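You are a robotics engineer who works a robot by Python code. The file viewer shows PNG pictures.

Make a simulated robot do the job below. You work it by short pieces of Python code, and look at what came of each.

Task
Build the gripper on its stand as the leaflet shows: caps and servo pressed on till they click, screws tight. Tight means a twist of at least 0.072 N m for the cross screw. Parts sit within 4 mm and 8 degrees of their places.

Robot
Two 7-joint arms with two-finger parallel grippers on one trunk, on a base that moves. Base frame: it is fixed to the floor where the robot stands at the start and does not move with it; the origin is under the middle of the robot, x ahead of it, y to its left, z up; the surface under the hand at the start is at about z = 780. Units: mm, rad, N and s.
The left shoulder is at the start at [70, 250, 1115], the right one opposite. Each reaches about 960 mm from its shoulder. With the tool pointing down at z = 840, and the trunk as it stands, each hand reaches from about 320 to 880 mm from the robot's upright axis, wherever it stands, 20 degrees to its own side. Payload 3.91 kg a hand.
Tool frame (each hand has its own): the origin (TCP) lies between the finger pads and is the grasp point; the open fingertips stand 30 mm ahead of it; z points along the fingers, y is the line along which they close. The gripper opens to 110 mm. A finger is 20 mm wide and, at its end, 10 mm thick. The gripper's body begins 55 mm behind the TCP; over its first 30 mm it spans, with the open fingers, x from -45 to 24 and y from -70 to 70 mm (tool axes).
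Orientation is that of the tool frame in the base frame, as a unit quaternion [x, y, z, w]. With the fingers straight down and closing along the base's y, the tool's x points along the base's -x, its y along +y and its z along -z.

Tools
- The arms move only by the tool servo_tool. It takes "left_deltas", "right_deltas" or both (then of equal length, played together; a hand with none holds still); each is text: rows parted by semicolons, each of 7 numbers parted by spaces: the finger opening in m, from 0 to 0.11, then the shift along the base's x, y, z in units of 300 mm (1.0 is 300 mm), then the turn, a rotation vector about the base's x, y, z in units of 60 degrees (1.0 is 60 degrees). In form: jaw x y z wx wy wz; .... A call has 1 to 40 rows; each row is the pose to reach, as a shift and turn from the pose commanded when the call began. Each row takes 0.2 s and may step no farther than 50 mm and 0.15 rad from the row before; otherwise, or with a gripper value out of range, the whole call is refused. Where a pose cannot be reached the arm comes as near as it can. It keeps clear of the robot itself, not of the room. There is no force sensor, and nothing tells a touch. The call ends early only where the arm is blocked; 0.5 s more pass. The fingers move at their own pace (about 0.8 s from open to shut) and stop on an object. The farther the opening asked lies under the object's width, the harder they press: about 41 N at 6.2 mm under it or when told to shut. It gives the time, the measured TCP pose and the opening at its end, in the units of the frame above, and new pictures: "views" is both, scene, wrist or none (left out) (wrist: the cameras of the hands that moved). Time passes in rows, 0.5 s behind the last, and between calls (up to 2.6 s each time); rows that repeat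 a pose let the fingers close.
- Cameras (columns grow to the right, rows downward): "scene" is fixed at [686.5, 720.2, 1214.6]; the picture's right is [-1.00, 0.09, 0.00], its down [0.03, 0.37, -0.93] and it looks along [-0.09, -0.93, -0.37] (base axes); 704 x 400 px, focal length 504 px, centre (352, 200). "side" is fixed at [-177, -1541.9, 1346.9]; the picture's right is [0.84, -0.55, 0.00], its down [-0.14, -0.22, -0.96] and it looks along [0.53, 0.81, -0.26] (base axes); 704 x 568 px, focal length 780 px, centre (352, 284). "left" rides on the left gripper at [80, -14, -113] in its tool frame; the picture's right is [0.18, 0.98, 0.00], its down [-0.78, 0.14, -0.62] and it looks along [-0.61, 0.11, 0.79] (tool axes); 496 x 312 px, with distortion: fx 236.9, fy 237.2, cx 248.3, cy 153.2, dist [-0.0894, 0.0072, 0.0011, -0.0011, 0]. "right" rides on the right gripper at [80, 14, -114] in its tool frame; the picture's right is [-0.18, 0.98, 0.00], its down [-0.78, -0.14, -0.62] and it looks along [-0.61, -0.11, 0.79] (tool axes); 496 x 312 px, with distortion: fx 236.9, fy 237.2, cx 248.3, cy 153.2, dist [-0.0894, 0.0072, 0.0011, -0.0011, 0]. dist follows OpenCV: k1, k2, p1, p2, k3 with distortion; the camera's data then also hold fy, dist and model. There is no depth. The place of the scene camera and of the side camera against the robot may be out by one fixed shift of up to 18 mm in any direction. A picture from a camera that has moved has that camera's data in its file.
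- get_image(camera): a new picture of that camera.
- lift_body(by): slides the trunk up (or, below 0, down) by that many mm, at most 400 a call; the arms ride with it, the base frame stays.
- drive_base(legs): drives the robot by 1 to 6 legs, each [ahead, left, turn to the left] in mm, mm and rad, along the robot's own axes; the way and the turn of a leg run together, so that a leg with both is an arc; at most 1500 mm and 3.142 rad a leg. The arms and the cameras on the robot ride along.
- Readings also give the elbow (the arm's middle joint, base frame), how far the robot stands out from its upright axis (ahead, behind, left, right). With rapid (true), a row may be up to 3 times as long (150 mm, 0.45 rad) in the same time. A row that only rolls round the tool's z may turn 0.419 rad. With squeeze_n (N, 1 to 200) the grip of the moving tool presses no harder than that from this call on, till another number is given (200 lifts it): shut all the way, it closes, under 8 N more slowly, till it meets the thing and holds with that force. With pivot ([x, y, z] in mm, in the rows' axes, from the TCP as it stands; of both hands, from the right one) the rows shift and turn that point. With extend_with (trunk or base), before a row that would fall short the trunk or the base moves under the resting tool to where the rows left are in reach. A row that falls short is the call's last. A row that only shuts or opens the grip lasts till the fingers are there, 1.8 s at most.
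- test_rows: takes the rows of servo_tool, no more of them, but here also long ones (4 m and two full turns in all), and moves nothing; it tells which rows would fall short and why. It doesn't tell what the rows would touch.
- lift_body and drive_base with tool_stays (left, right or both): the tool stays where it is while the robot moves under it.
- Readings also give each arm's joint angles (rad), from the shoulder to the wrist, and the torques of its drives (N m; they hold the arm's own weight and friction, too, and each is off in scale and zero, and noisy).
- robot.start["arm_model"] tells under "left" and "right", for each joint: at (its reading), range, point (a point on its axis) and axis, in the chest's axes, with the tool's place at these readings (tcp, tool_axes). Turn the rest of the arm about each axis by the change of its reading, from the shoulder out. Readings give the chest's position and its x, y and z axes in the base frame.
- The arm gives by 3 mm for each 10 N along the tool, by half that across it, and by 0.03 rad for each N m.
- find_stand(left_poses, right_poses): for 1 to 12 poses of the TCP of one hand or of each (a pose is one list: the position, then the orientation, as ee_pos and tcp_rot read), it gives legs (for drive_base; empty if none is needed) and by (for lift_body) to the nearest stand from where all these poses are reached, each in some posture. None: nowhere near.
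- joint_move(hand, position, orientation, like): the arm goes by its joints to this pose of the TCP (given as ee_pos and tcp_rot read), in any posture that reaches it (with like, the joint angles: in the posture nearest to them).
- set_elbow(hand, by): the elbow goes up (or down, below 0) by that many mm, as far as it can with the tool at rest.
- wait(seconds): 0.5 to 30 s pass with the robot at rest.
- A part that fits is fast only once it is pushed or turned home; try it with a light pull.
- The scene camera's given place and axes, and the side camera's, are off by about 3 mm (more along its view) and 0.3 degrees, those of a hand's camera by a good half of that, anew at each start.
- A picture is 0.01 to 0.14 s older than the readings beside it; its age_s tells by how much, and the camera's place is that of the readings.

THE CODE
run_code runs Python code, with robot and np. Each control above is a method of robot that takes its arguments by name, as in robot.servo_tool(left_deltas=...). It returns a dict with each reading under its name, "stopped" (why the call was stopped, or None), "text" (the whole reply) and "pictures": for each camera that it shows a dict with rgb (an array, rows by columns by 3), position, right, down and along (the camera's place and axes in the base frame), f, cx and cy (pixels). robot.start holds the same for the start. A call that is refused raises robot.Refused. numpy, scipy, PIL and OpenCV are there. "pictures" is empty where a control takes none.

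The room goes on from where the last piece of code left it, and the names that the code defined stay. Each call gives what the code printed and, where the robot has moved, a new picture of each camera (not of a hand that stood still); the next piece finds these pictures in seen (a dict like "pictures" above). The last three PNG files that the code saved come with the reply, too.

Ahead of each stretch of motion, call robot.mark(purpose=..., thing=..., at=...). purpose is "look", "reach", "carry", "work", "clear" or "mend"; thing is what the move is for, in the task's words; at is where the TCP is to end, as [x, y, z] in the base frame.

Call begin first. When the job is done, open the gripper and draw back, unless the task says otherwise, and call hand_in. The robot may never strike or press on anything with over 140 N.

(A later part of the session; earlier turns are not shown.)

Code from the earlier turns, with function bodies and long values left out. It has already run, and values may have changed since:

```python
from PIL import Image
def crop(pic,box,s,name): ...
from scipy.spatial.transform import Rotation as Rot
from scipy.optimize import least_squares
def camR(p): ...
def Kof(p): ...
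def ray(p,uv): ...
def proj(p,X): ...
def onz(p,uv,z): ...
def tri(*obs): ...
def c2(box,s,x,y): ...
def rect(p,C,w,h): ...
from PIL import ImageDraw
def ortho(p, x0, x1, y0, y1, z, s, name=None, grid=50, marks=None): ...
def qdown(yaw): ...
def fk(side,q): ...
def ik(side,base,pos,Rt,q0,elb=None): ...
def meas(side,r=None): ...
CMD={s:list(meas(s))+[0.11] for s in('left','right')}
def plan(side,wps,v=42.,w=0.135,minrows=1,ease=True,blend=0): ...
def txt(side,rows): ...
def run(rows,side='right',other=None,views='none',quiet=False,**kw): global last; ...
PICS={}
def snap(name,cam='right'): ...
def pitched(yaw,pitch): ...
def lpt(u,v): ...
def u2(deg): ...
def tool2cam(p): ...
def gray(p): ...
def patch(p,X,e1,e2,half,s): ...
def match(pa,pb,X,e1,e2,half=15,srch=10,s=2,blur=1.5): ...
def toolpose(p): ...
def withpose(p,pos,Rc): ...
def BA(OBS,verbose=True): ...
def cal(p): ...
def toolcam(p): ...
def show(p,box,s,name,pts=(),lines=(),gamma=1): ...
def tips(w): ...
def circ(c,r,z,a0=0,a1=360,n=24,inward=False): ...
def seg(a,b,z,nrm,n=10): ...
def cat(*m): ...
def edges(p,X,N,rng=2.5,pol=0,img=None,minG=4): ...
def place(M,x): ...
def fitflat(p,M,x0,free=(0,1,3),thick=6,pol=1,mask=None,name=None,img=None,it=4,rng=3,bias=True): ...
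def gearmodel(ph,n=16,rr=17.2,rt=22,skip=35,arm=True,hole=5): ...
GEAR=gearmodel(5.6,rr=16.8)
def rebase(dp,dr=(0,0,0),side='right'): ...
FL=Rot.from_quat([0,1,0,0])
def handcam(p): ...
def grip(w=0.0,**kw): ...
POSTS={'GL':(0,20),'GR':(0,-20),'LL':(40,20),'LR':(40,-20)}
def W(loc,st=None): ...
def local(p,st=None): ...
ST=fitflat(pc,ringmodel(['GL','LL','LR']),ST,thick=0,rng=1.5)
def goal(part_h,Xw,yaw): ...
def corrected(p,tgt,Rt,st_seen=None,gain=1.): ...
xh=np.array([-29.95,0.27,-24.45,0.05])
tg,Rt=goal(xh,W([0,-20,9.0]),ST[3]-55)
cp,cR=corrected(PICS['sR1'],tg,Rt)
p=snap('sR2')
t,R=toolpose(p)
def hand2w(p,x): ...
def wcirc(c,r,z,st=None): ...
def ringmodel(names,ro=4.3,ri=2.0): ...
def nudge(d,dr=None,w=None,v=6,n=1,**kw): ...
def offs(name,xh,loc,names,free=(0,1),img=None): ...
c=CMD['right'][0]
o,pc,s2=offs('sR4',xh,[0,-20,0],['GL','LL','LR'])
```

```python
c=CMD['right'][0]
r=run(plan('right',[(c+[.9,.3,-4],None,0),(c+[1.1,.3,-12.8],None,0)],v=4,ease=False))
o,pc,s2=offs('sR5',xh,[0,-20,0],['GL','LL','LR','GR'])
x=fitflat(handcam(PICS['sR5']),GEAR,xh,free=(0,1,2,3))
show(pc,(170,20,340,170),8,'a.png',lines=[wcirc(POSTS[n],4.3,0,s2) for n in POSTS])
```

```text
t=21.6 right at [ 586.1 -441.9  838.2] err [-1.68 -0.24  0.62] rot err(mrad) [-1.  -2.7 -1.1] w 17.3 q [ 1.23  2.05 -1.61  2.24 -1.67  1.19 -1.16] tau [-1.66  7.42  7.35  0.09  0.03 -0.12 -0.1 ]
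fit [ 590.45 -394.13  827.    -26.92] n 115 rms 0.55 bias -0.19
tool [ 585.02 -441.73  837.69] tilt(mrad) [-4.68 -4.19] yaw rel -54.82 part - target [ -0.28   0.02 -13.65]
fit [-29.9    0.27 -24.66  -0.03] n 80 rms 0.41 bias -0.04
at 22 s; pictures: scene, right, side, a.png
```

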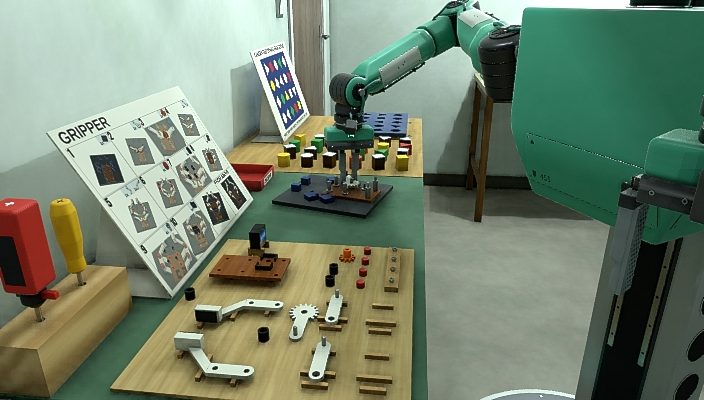

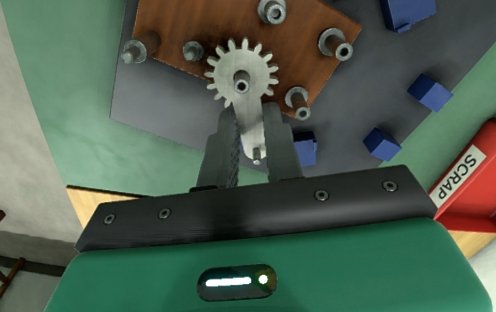

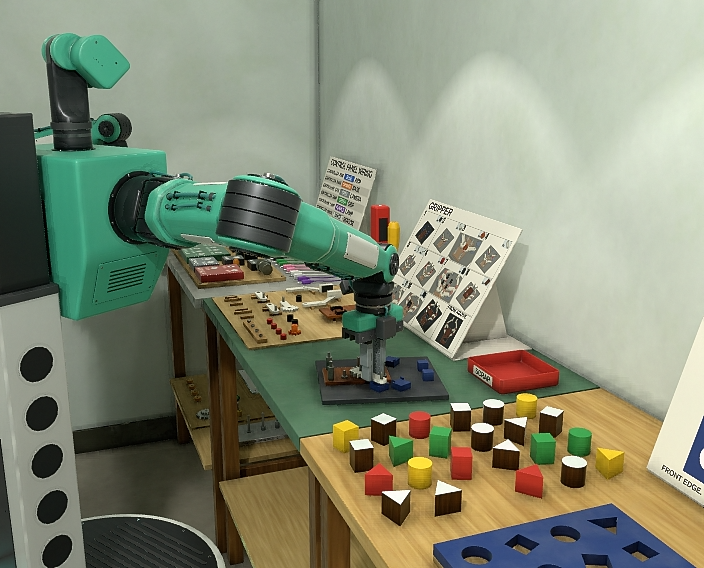

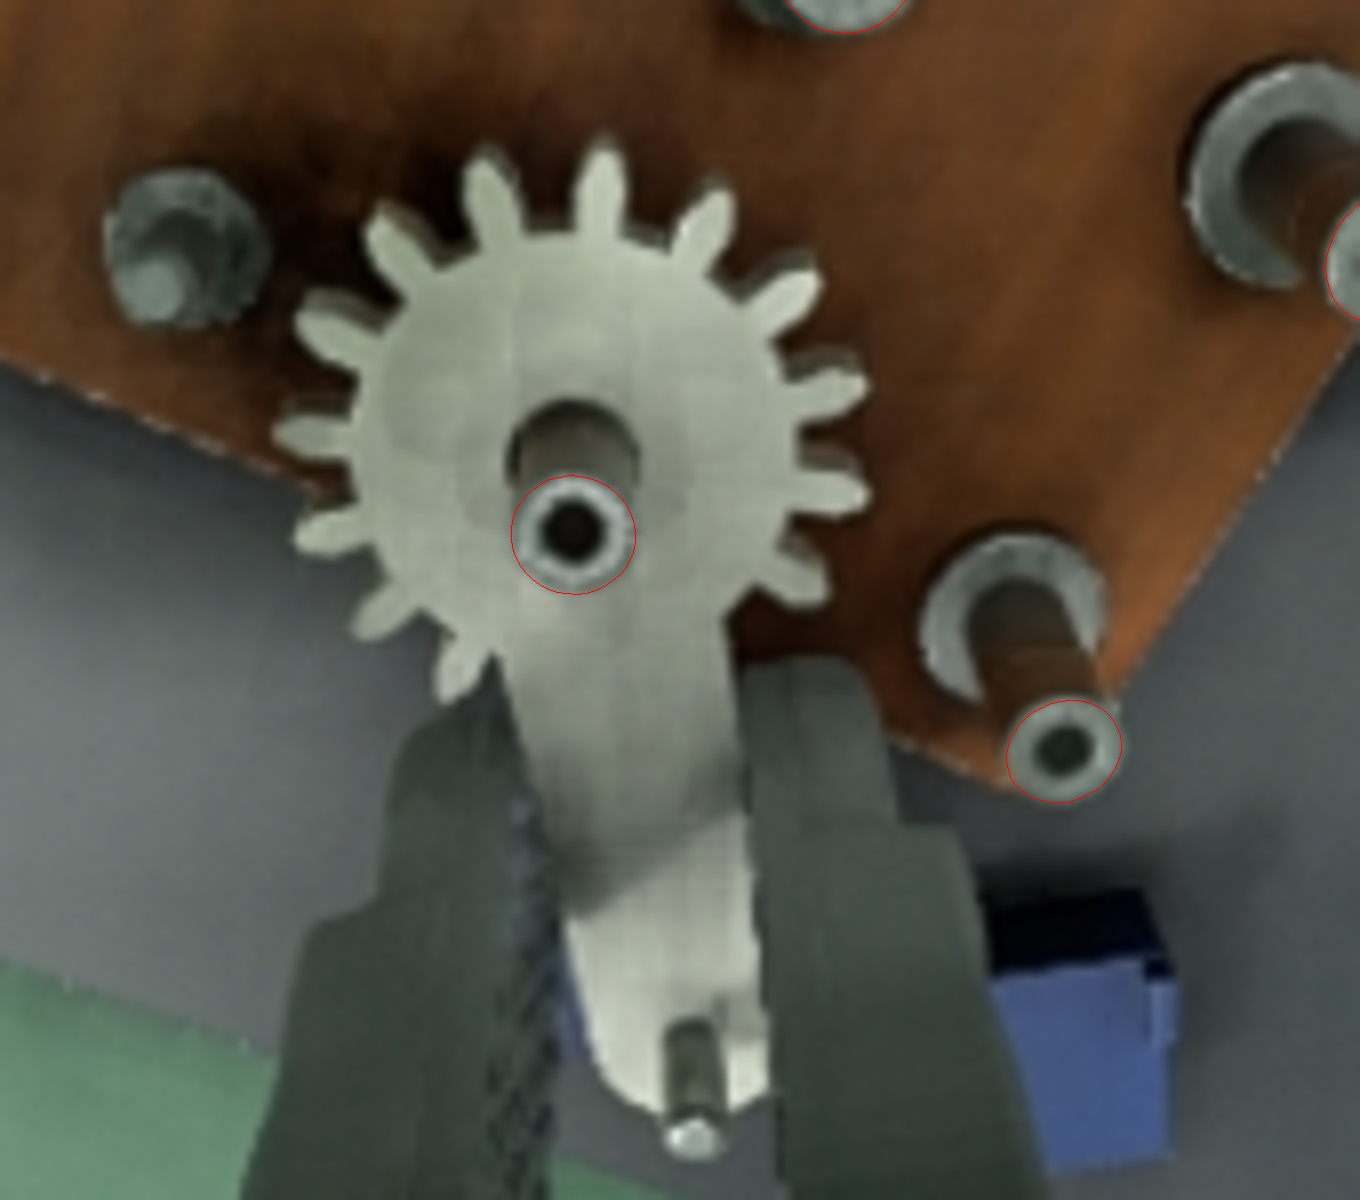

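```python
c=CMD['right'][0];Rc=CMD['right'][1]
run([(c+[0,0,-1.5],Rc,0)],quiet=False)
robot.mark(purpose='clear',thing='gear arm',at=(c+[0,0,40]).tolist())
grip(0.026)
p=snap('sR6');x=fitflat(handcam(p),GEAR,xh+[0,0,-2,0],free=(0,1,2,3))
c=CMD['right'][0]
run(plan('right',[(c+[0,0,42],None,0.026)],v=20))
p=snap('sR7');pc=cal(p)
s2=fitflat(pc,ringmodel(['GL','LL','LR']),ST,free=(0,1),thick=0,rng=2.5)
pl=local(pc,s2)
x=fitflat(pl,GEAR,[0,-20,-17,-55],free=(0,1,2,3),name='a.png')
ortho(pl,-70,100,-100,50,-17,7,'b.png',grid=10)
```

```text
t=21.8 right at [ 586.1 -441.8  838.1] err [-1.68 -0.14  2.02] rot err(mrad) [-1.  -2.7 -1.1] w 17.3 q [ 1.23  2.05 -1.61  2.24 -1.67  1.19 -1.16] tau [-2.45  6.25  6.5   0.3   0.07 -0.06  0.01]
t=22.4 right at [ 585.3 -442.4  837.2] err [-2.48 -0.74  1.12] rot err(mrad) [-3.8 -2.9 -1.1] w 26.0 q [ 1.23  2.05 -1.61  2.24 -1.67  1.19 -1.16] tau [-1.46  7.01  7.16  0.3   0.07 -0.01 -0.07]
fit [-29.82   0.6  -27.26   0.05] n 90 rms 0.24 bias 0.15
t=23.5 right at [ 587.3 -440.4  878.3] err [-0.48  1.26  0.22] rot err(mrad) [-1.  -2.7 -1.1] w 26.0 q [ 1.26  2.08 -1.51  2.26 -1.59  1.3  -1.18] tau [-1.59  6.35  7.33 -0.29 -0.02 -0.04 -0.04]
fit [ 591.42 -393.04  827.    -26.92] n 83 rms 0.35 bias -0.16
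fit [ -0.16 -20.16 -17.74 -54.73] n 92 rms 0.18 bias 0.13
at 24 s; pictures: scene, right, side, a.png, b.png
```

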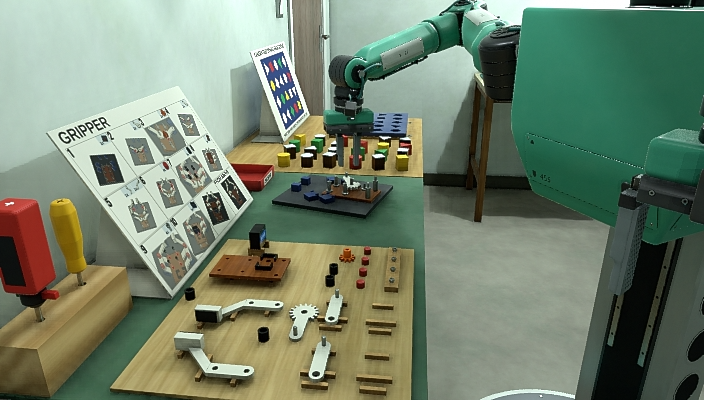

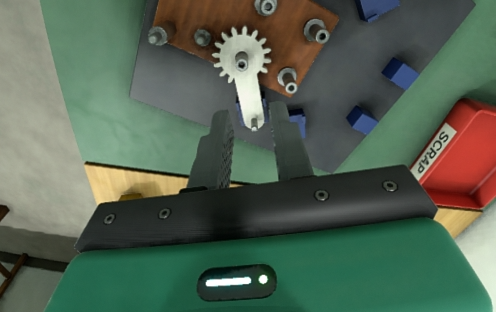

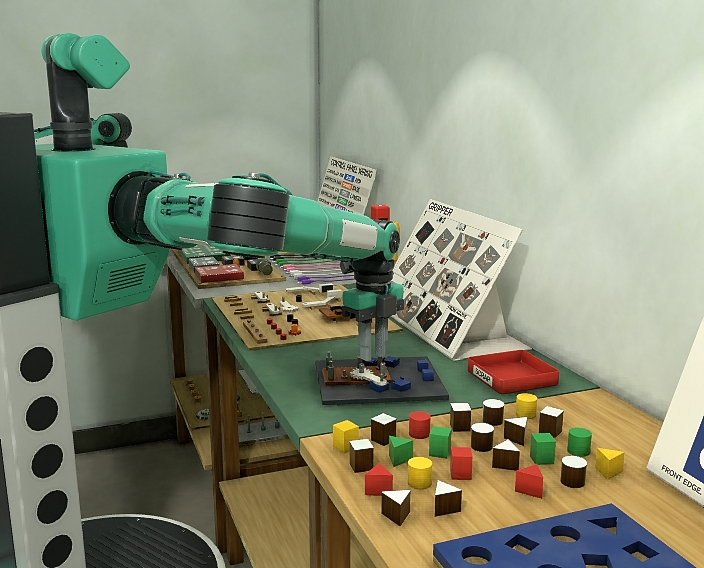

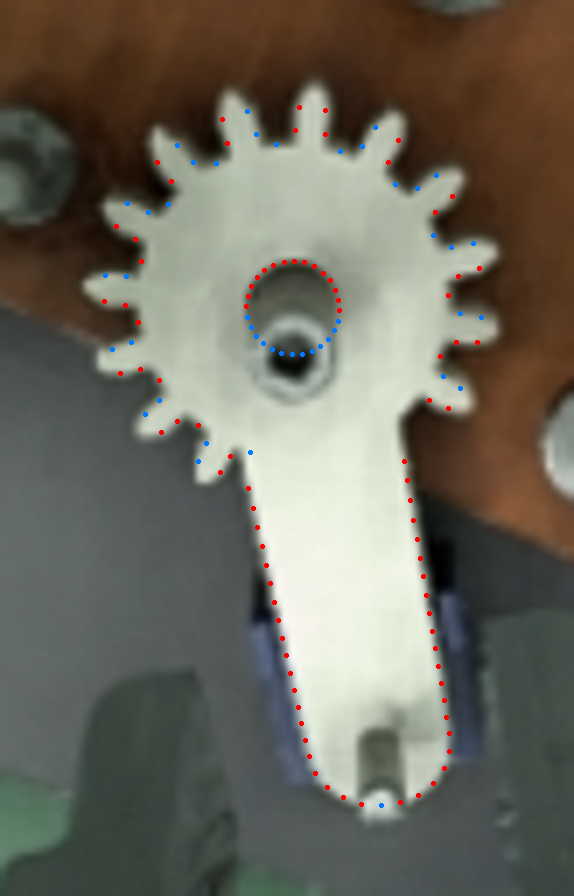

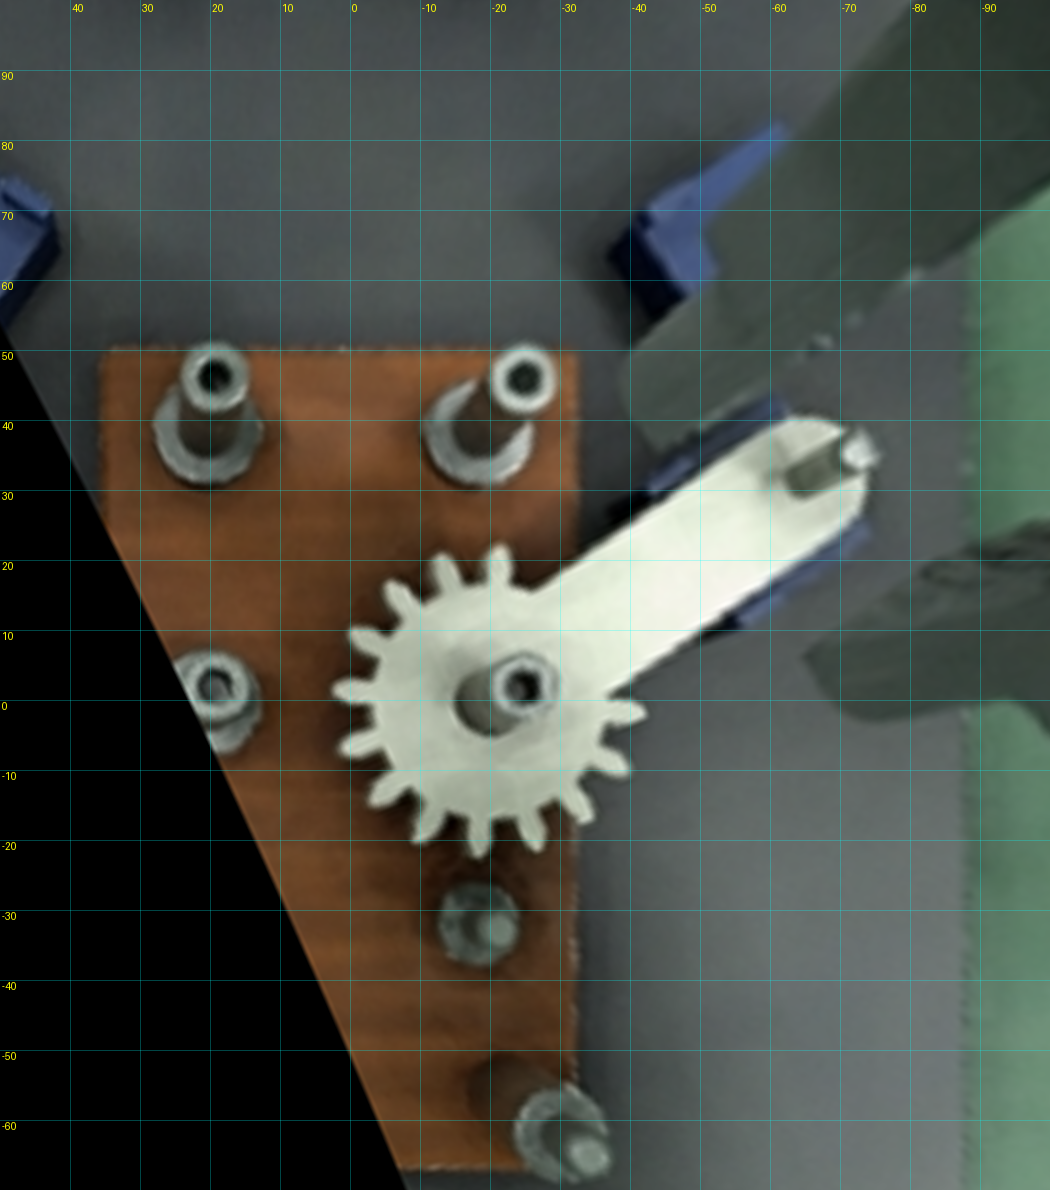

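```python
xg2=np.array([697.3,82.1,793,77.])
h=xg2[:3]+30*u2(77);h[2]=858
rows=plan('right',[([610,-380,895],qdown(-62),.028),([690,60,890],qdown(65),.03),(h,qdown(77),0.03)],w=.145,blend=1)
print(len(rows));t=robot.test_rows(right_deltas=txt('right',rows));print(t['text'])
if 'every row' in t['text']:
    robot.mark(purpose='reach',thing='second gear arm',at=[h[0],h[1],818])
    r=run(rows)
    p=snap('g2h');pc=cal(p)
    x=fitflat(pc,GEAR,xg2,free=(0,1,2,3),name='a.png')
    ortho(pc,640,780,40,190,793,7,'b.png',grid=10)
```

```text
21
every row is in reach
t=28.7 right at [703.4 111.8 858.5] err [-0.65  0.47  0.5 ] rot err(mrad) [ 0.   0.  -4.1] w 29.0 q [ 1.38  0.52 -1.48  1.78 -1.74  1.6  -2.88] tau [24.35  0.57  9.61  1.02  0.05 -0.05 -0.06]
fit [697.76  82.81 790.8   77.33] n 90 rms 0.18 bias 0.09
at 29 s; pictures: scene, right, side, a.png, b.png
```

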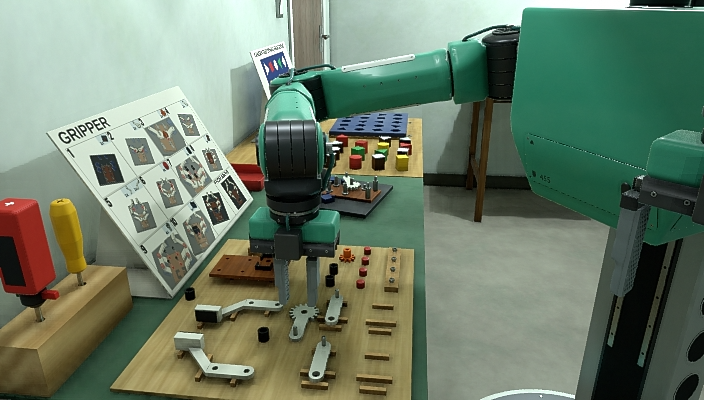

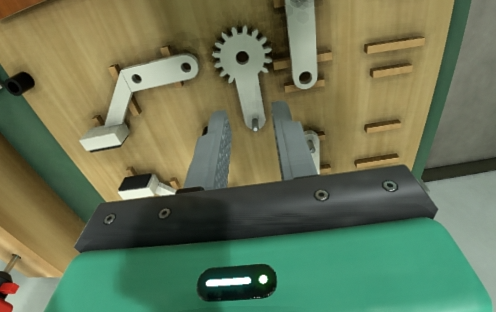

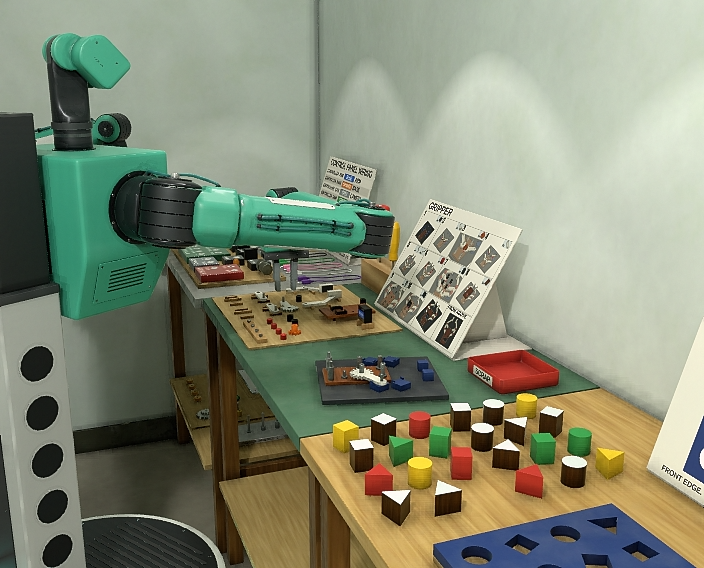

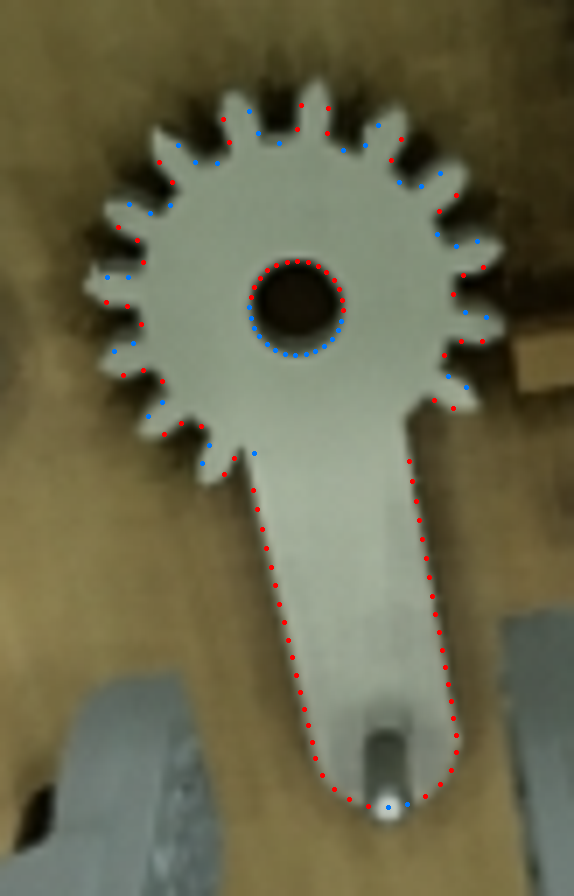

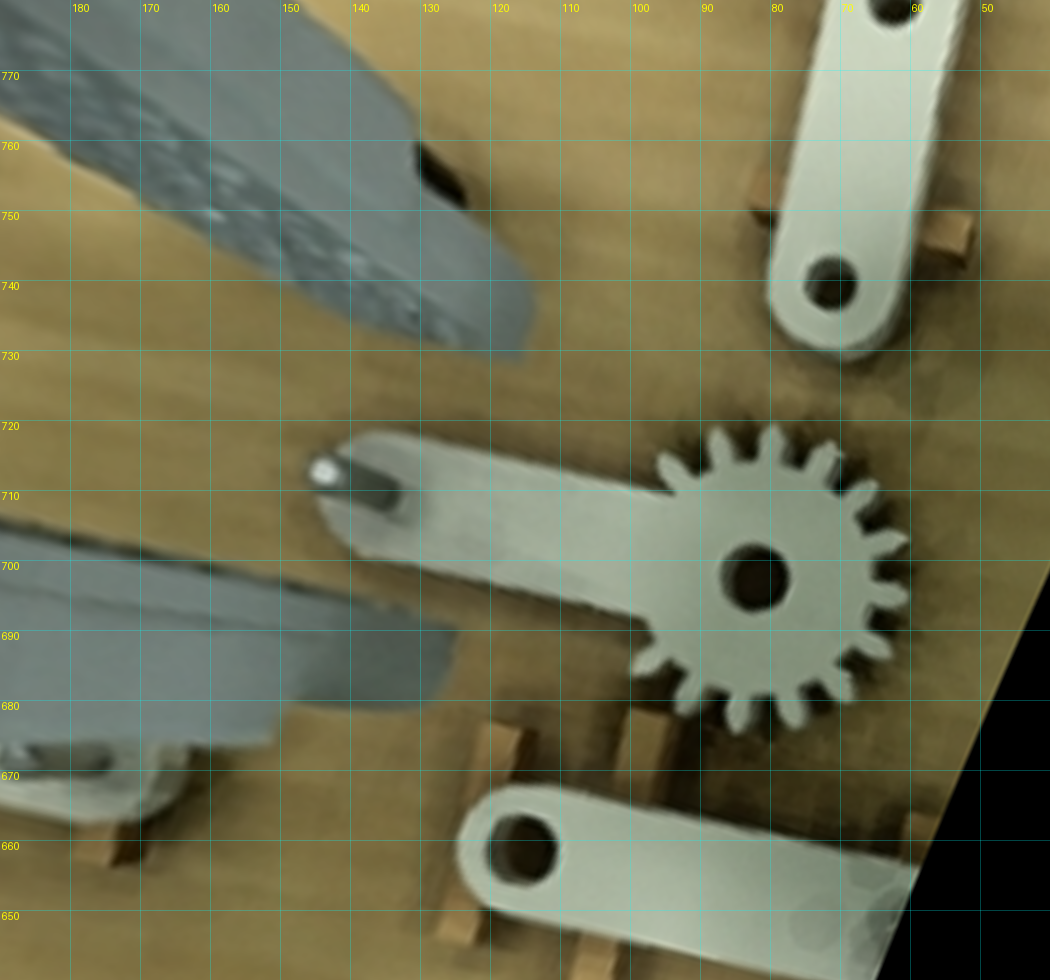

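```python
xg2=fitflat(pc,GEAR,[697.6,82.4,792.3,77.3])
g=xg2[:3]+29.5*u2(xg2[3]);g[2]=817.8
cp,cR=corrected(PICS['g2h'],g,qdown(xg2[3]),gain=.5)
r=run(plan('right',[(cp+[0,0,15],cR,0.026),(cp,None,0.026)],v=16))
p=snap('g2d')
x=fitflat(handcam(p),GEAR,[-29.5,0.2,-25,0],free=(0,1,2,3),name='a.png')
```

```text
fit [697.55  82.49 792.3   77.28] n 91 rms 0.23 bias 0.01
t=30.0 right at [701.5 111.3 818.5] err [-2.17  0.53  0.99] rot err(mrad) [-0.8  2.1 -0.1] w 26.0 q [ 1.32  0.52 -1.51  1.77 -1.79  1.55 -2.89] tau [24.15  1.05  9.24  1.86 -0.03 -0.07 -0.06]
fit [-27.81  -0.61 -27.35   0.05] n 89 rms 0.22 bias 0.22
at 30 s; pictures: scene, right, side, a.png
```

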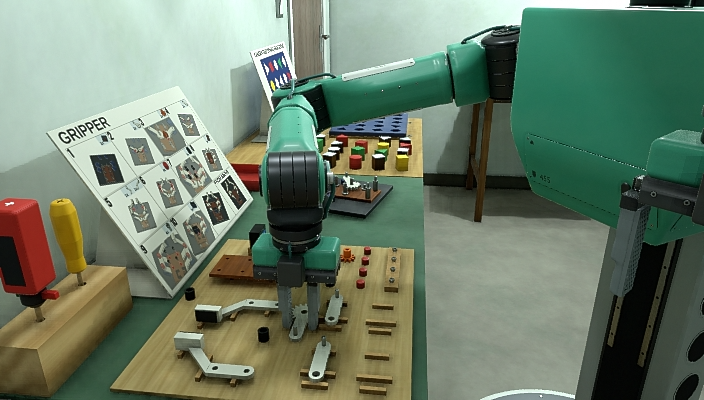

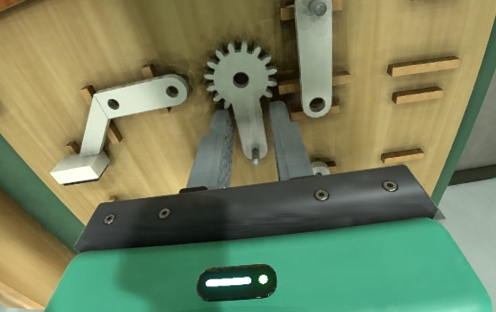

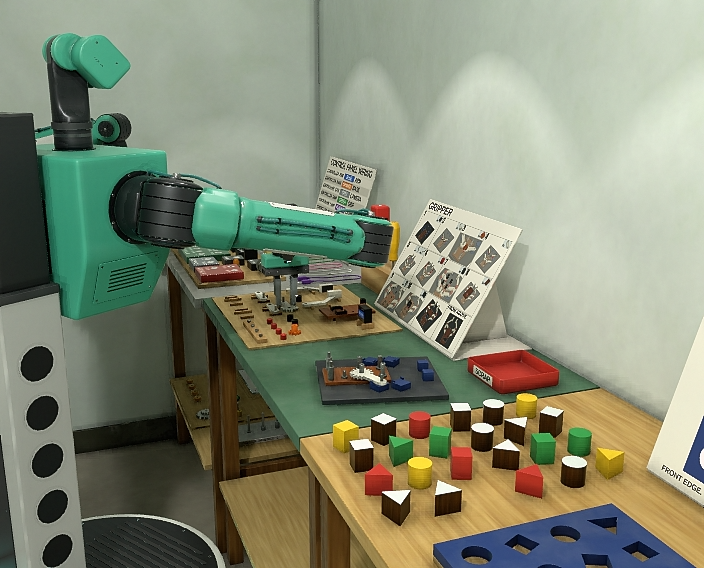

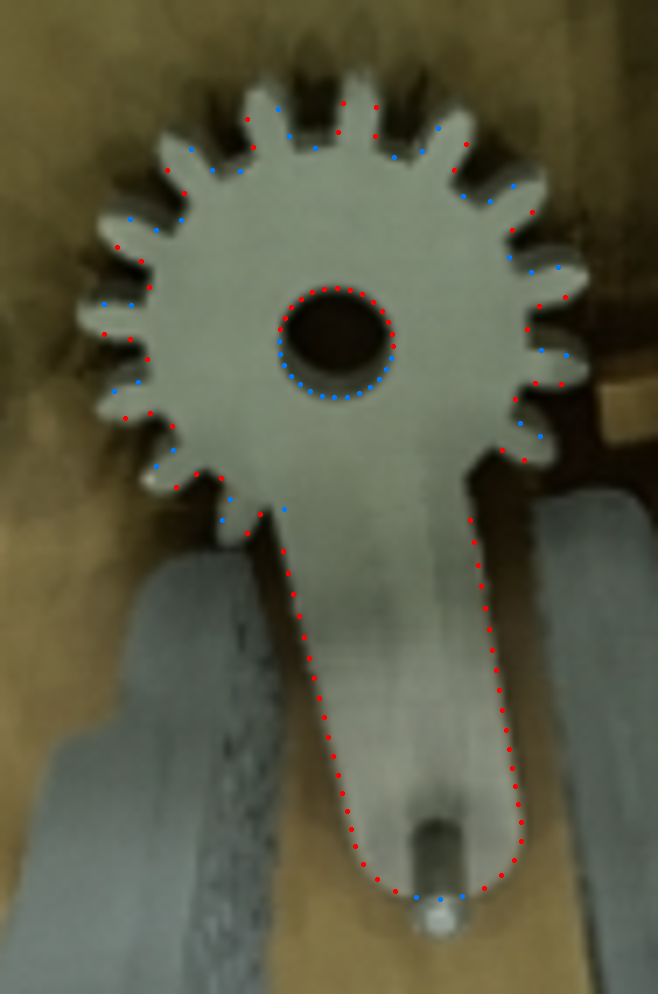

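```python
def hv(d): return (CMD['right'][1]*FL).apply(d)
nudge(hv([1.3,-.8,-2.2]))
p=snap('g2e');x=fitflat(handcam(p),GEAR,[-29.5,0.2,-25,0],free=(0,1,2,3))
if x[2]>-26.3:
    grip(0.0)
    p=snap('g2c');xh=fitflat(handcam(p),GEAR,[x[0],.25,x[2],0],free=(0,1,2,3),name='a.png')
```

```text
t=30.6 right at [703.7 112.3 816.6] err [-1.04  0.44  1.29] rot err(mrad) [ 0.8  3.4 -0.1] w 26.0 q [ 1.32  0.52 -1.51  1.76 -1.8   1.54 -2.9 ] tau [24.29  0.47  9.41  1.85 -0.01  0.03 -0.01]
fit [-29.54   0.11 -24.63   0.07] n 90 rms 0.24 bias 0.11
t=31.4 right at [703.3 112.5 816.8] err [-1.44  0.64  1.49] rot err(mrad) [-3.3  5.2 -0.1] w 17.0 q [ 1.32  0.52 -1.51  1.76 -1.79  1.55 -2.9 ] tau [24.88  0.18  9.32  1.28  0.08  0.06  0.  ]
fit [-29.6    0.4  -24.42  -0.04] n 74 rms 0.35 bias 0.03
at 31 s; pictures: scene, right, side, a.png
```

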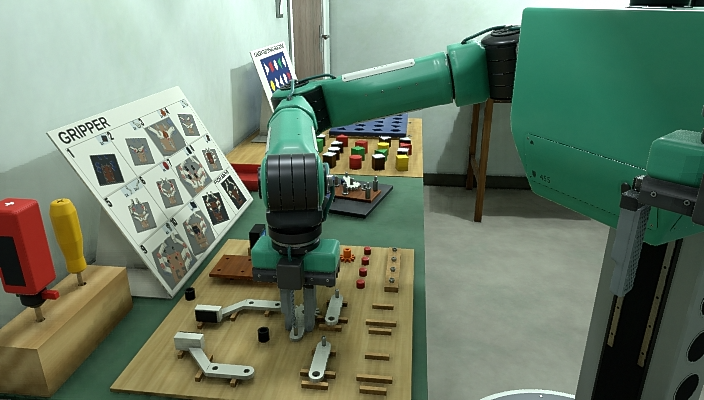

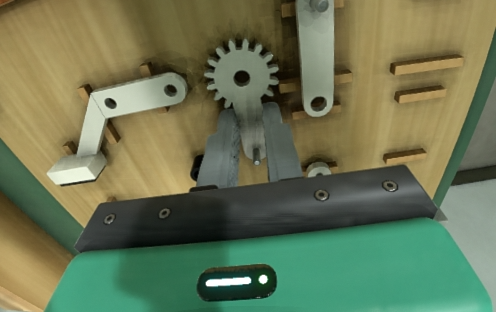

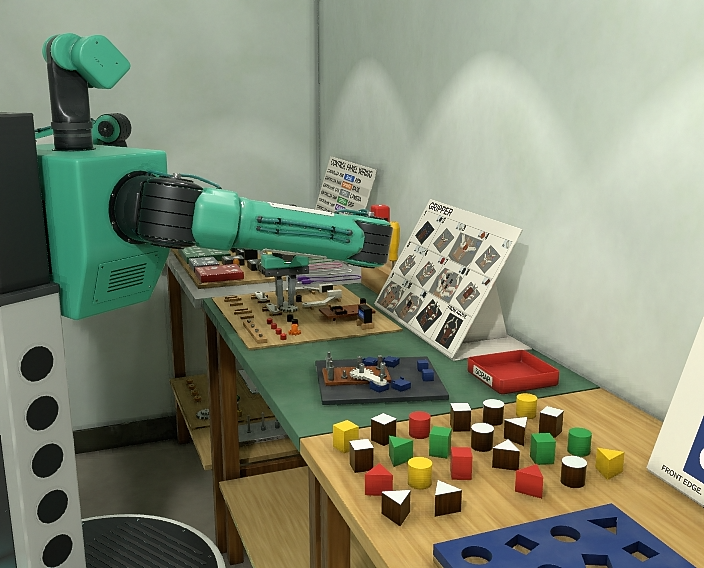

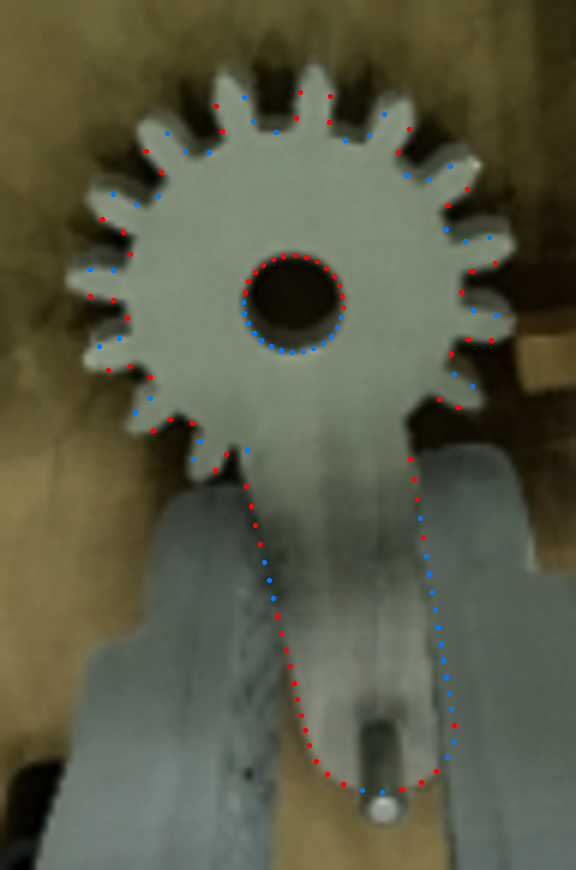

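```python
xh=np.array([-29.6,.33,-24.45,0])
ST=np.array([591.3,-393.4,827,-26.92])
def carry(tg,Rt,up=55,over=18,back=50,w=None,yaw_mid=None):
    c=CMD['right'][0];d=tg-c;d[2]=0;d/=np.linalg.norm(d)
    zt=max(c[2]+up,tg[2]+over+8)
    a=c+40*d;a[2]=zt;b=tg-back*d;b[2]=zt
    return plan('right',[(c+[0,0,22],None,w),(a,None,w),(b,Rt,w),(tg+[0,0,over],Rt,w)],blend=.7)
def go(rows,tg,v=9,**kw):
    sv=list(CMD['right']);CMD['right']=list(rows[-1]);r2=plan('right',[(tg,None,None)],v=v,ease=False);CMD['right']=sv
    return run(rows+r2,**kw)
tg,Rt=goal(xh,W([0,20,10.0]),ST[3]+55)
robot.mark(purpose='carry',thing='second gear arm',at=(tg-[0,0,24]).tolist())
go(carry(tg+[.8,0,0],Rt),tg+[.8,0,0])
o,pc,s2=offs('sL1',xh,[0,20,0],['GR','LL','LR'])
show(pc,(130,0,370,170),6,'a.png',lines=[wcirc(POSTS[n],4.3,0,s2) for n in POSTS])
```

```text
t=35.8 right at [ 627.  -361.9  862.2] err [-0.43  0.03  0.75] rot err(mrad) [ 3.4  2.9 -5.5] w 17.0 q [ 1.22  1.84 -1.46  2.27 -1.65  1.33 -2.83] tau [2.71 6.73 7.62 0.29 0.   0.05 0.01]
fit [ 591.33 -392.76  827.    -26.92] n 87 rms 0.50 bias 0.14
tool [ 627.5  -361.71  861.79] tilt(mrad) [ 2.54 -2.3 ] yaw rel 54.72 part - target [ 0.71 -0.24 10.37]
at 36 s; pictures: scene, right, side, a.png
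```

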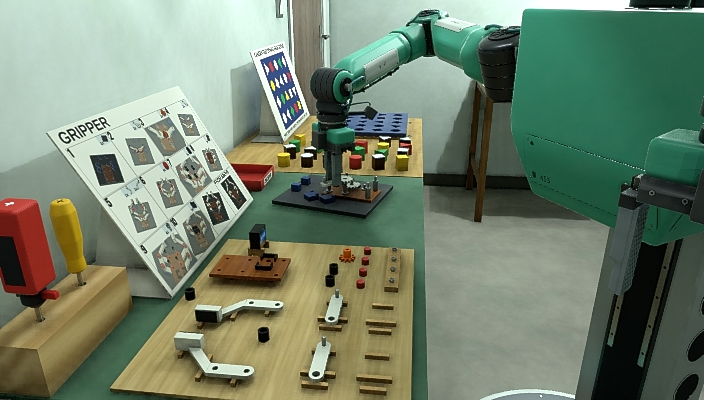

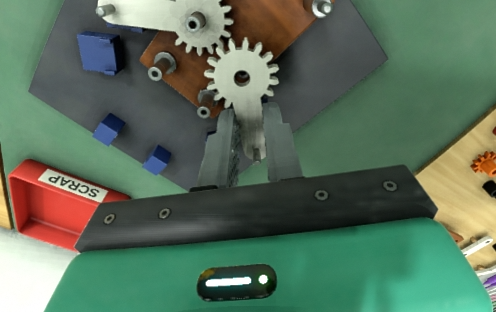

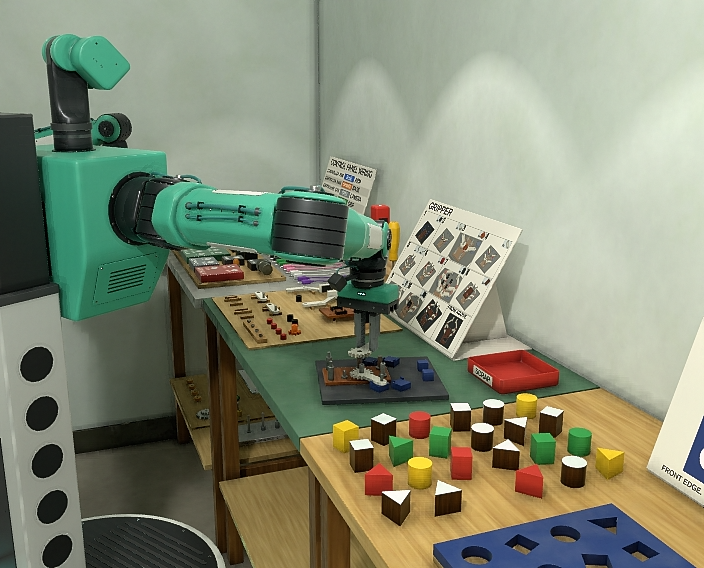

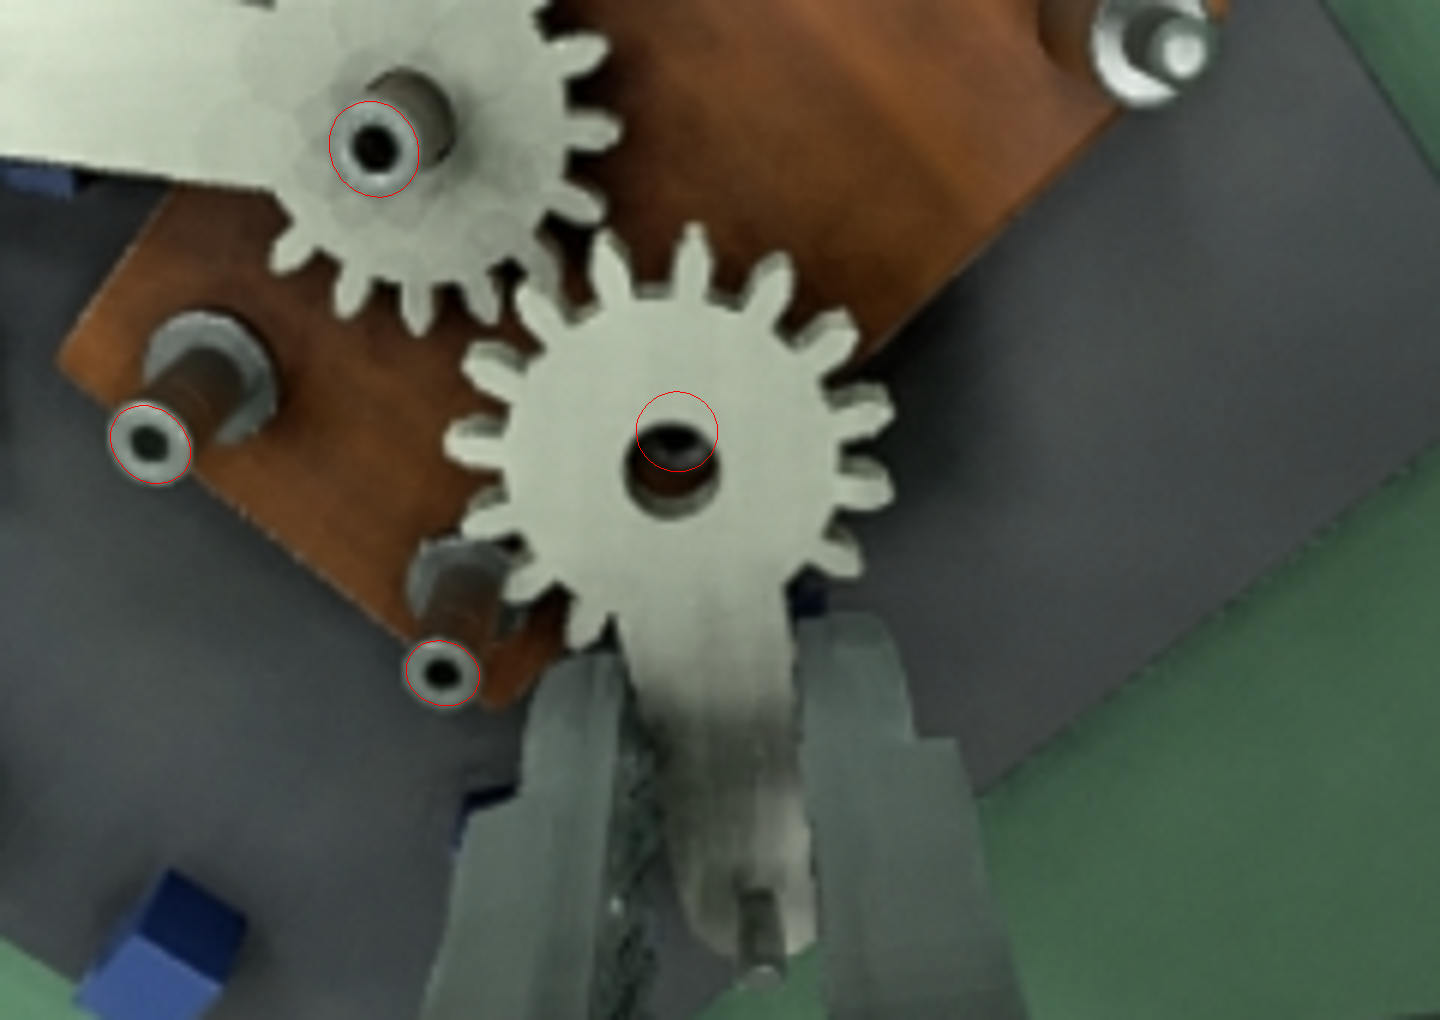

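```python
c=CMD['right'][0]
r=run(plan('right',[(c+[-.55,.2,-2],None,0),(c+[-.55,.2,-18],None,0)],v=3,ease=False))
o,pc,s2=offs('sL2',xh,[0,20,0],['GR','LL','LR','GL'])
x=fitflat(handcam(PICS['sL2']),GEAR,xh,free=(0,1,2,3))
show(pc,(150,0,330,130),8,'a.png',lines=[wcirc(POSTS[n],4.3,0,s2) for n in POSTS])
```

```text
t=37.5 right at [ 626.8 -361.7  847.8] err [-0.08  0.03  4.35] rot err(mrad) [-3.4  5.3 -5.5] w 17.0 q [ 1.19  1.83 -1.48  2.26 -1.67  1.3  -2.82] tau [ 0.56  6.82  4.77 -0.57 -0.36 -0.14  0.  ]
fit [ 591.86 -393.85  827.    -26.92] n 98 rms 0.57 bias 0.02
tool [ 626.8  -362.29  847.77] tilt(mrad) [5.77 3.47] yaw rel 54.75 part - target [-0.58  0.12 -3.48]
fit [-31.64   0.5  -21.73   0.12] n 38 rms 0.61 bias -0.23
at 38 s; pictures: scene, right, side, a.png
```

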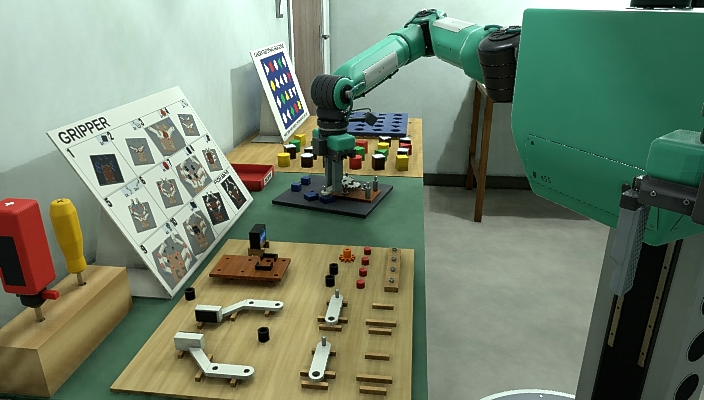

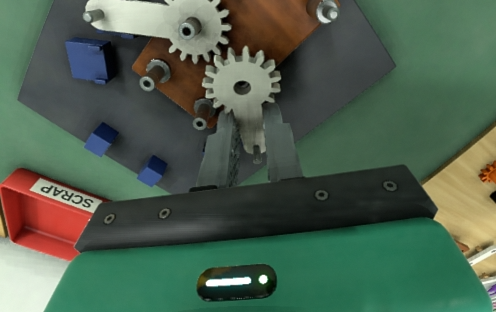

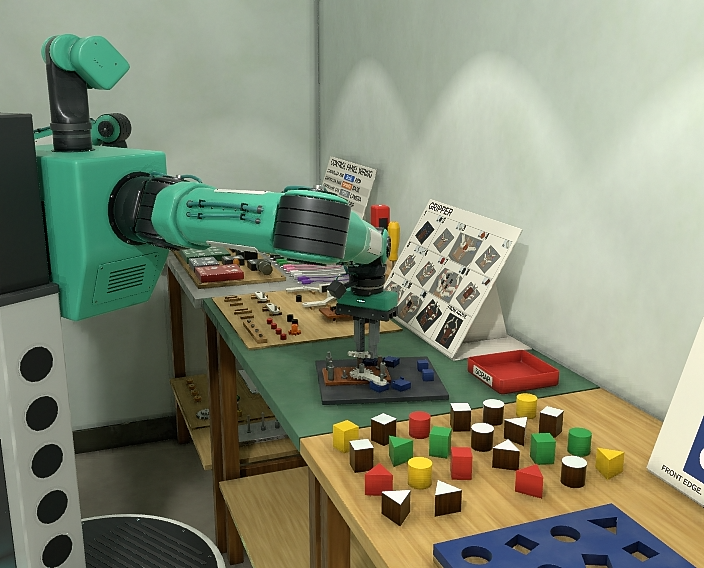

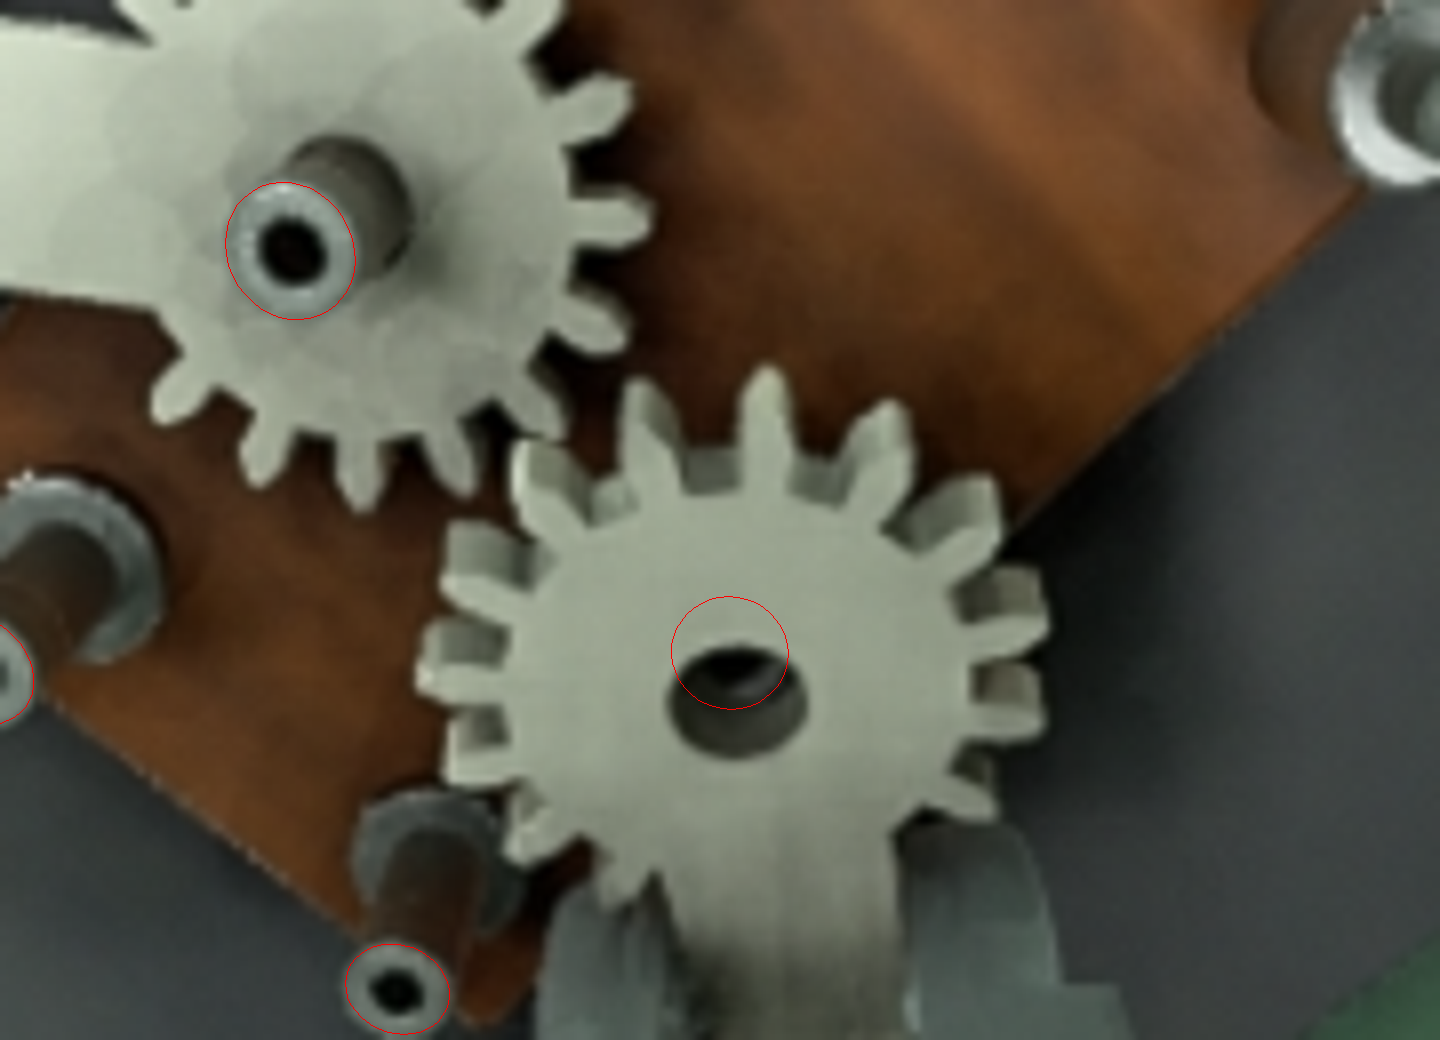

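```python
def place6(M,x):
    R=Rot.from_euler('ZYX',x[3:6],degrees=True);return R.apply(M[0])+x[:3],R.apply(M[1]),R
def fit6(p,M,x0,free=(0,1,2,3,4),name=None,rng=3,it=5,mask=None,pol=1,thick=True):
    x=np.array(x0,float);free=list(free);b=0
    for k in range(it):
        X,N,R=place6(M,x);v=p['position']-X;v/=np.linalg.norm(v,axis=1,keepdims=True)
        use=(N*v).sum(1)<0.04 if thick else np.ones(len(X),bool)
        if mask is not None:use&=mask
        pl=withpose(p,R.inv().apply(p['position']-x[:3]),R.inv()*Rot.from_matrix(camR(p).T))
        q,nv,ok,G=edges(pl,M[0],M[1],rng if k<2 else 1.5,pol);ok&=use
        def f(y):
            xx=x.copy();xx[free]=y[:-1];return np.r_[((proj(p,place6(M,xx)[0])-q)*nv).sum(1)[ok]+y[-1],y[-1]*3]
        r=least_squares(f,np.r_[x[free],b],loss='cauchy',f_scale=.25);x[free]=r.x[:-1];b=r.x[-1]
    X=place6(M,x)[0]
    if name:
        uv=proj(p,X);box=tuple(int(a) for a in(*(uv.min(0)-14),*(uv.max(0)+14)));s=int(min(14,1000/max(box[2]-box[0],box[3]-box[1])))
        im=Image.fromarray(p['rgb']).crop(box);im=im.resize((im.width*s,im.height*s),Image.BICUBIC);d=ImageDraw.Draw(im)
        for a,o in zip(uv,ok):
            u,v=(a+.5-box[:2])*s;d.ellipse([u-2,v-2,u+2,v+2],fill=(255,0,0) if o else (0,120,255))
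        im.save(name)
    print('fit6',x,'n',ok.sum(),'rms %.2f bias %.2f'%(np.sqrt(np.mean(r.fun**2)),b))
    return x
hp=handcam(PICS['sL2'])
for a in(15,20,25):
    R_=Rot.from_euler('y',a,degrees=True);x0=R_.apply([-29.6,.33,3])+[0,0,-27.4]
    x6=fit6(hp,GEAR,[*x0,0,a,0],name='a.png' if a==20 else None)
for k in['sL1','sR2','sR5']: fit6(handcam(PICS[k]),GEAR,[*xh[:3],0,0,0])
```

```text
fit6 [-27.42   0.34 -15.31  -0.25  14.81   0.  ] n 74 rms 0.29 bias 0.00
fit6 [-27.37   0.32 -15.44  -0.25  14.74   0.  ] n 74 rms 0.29 bias 0.00
fit6 [-25.68   0.97 -13.03  -2.84  25.07   0.  ] n 51 rms 0.51 bias -0.06
fit6 [-29.38   0.32 -25.29  -0.04  -0.55   0.  ] n 75 rms 0.36 bias 0.14
fit6 [-29.77   0.19 -24.99   0.03  -0.1    0.  ] n 79 rms 0.41 bias -0.02
fit6 [-29.93   0.29 -24.56  -0.05   0.05   0.  ] n 79 rms 0.38 bias -0.03
at 38 s; pictures: a.png
```

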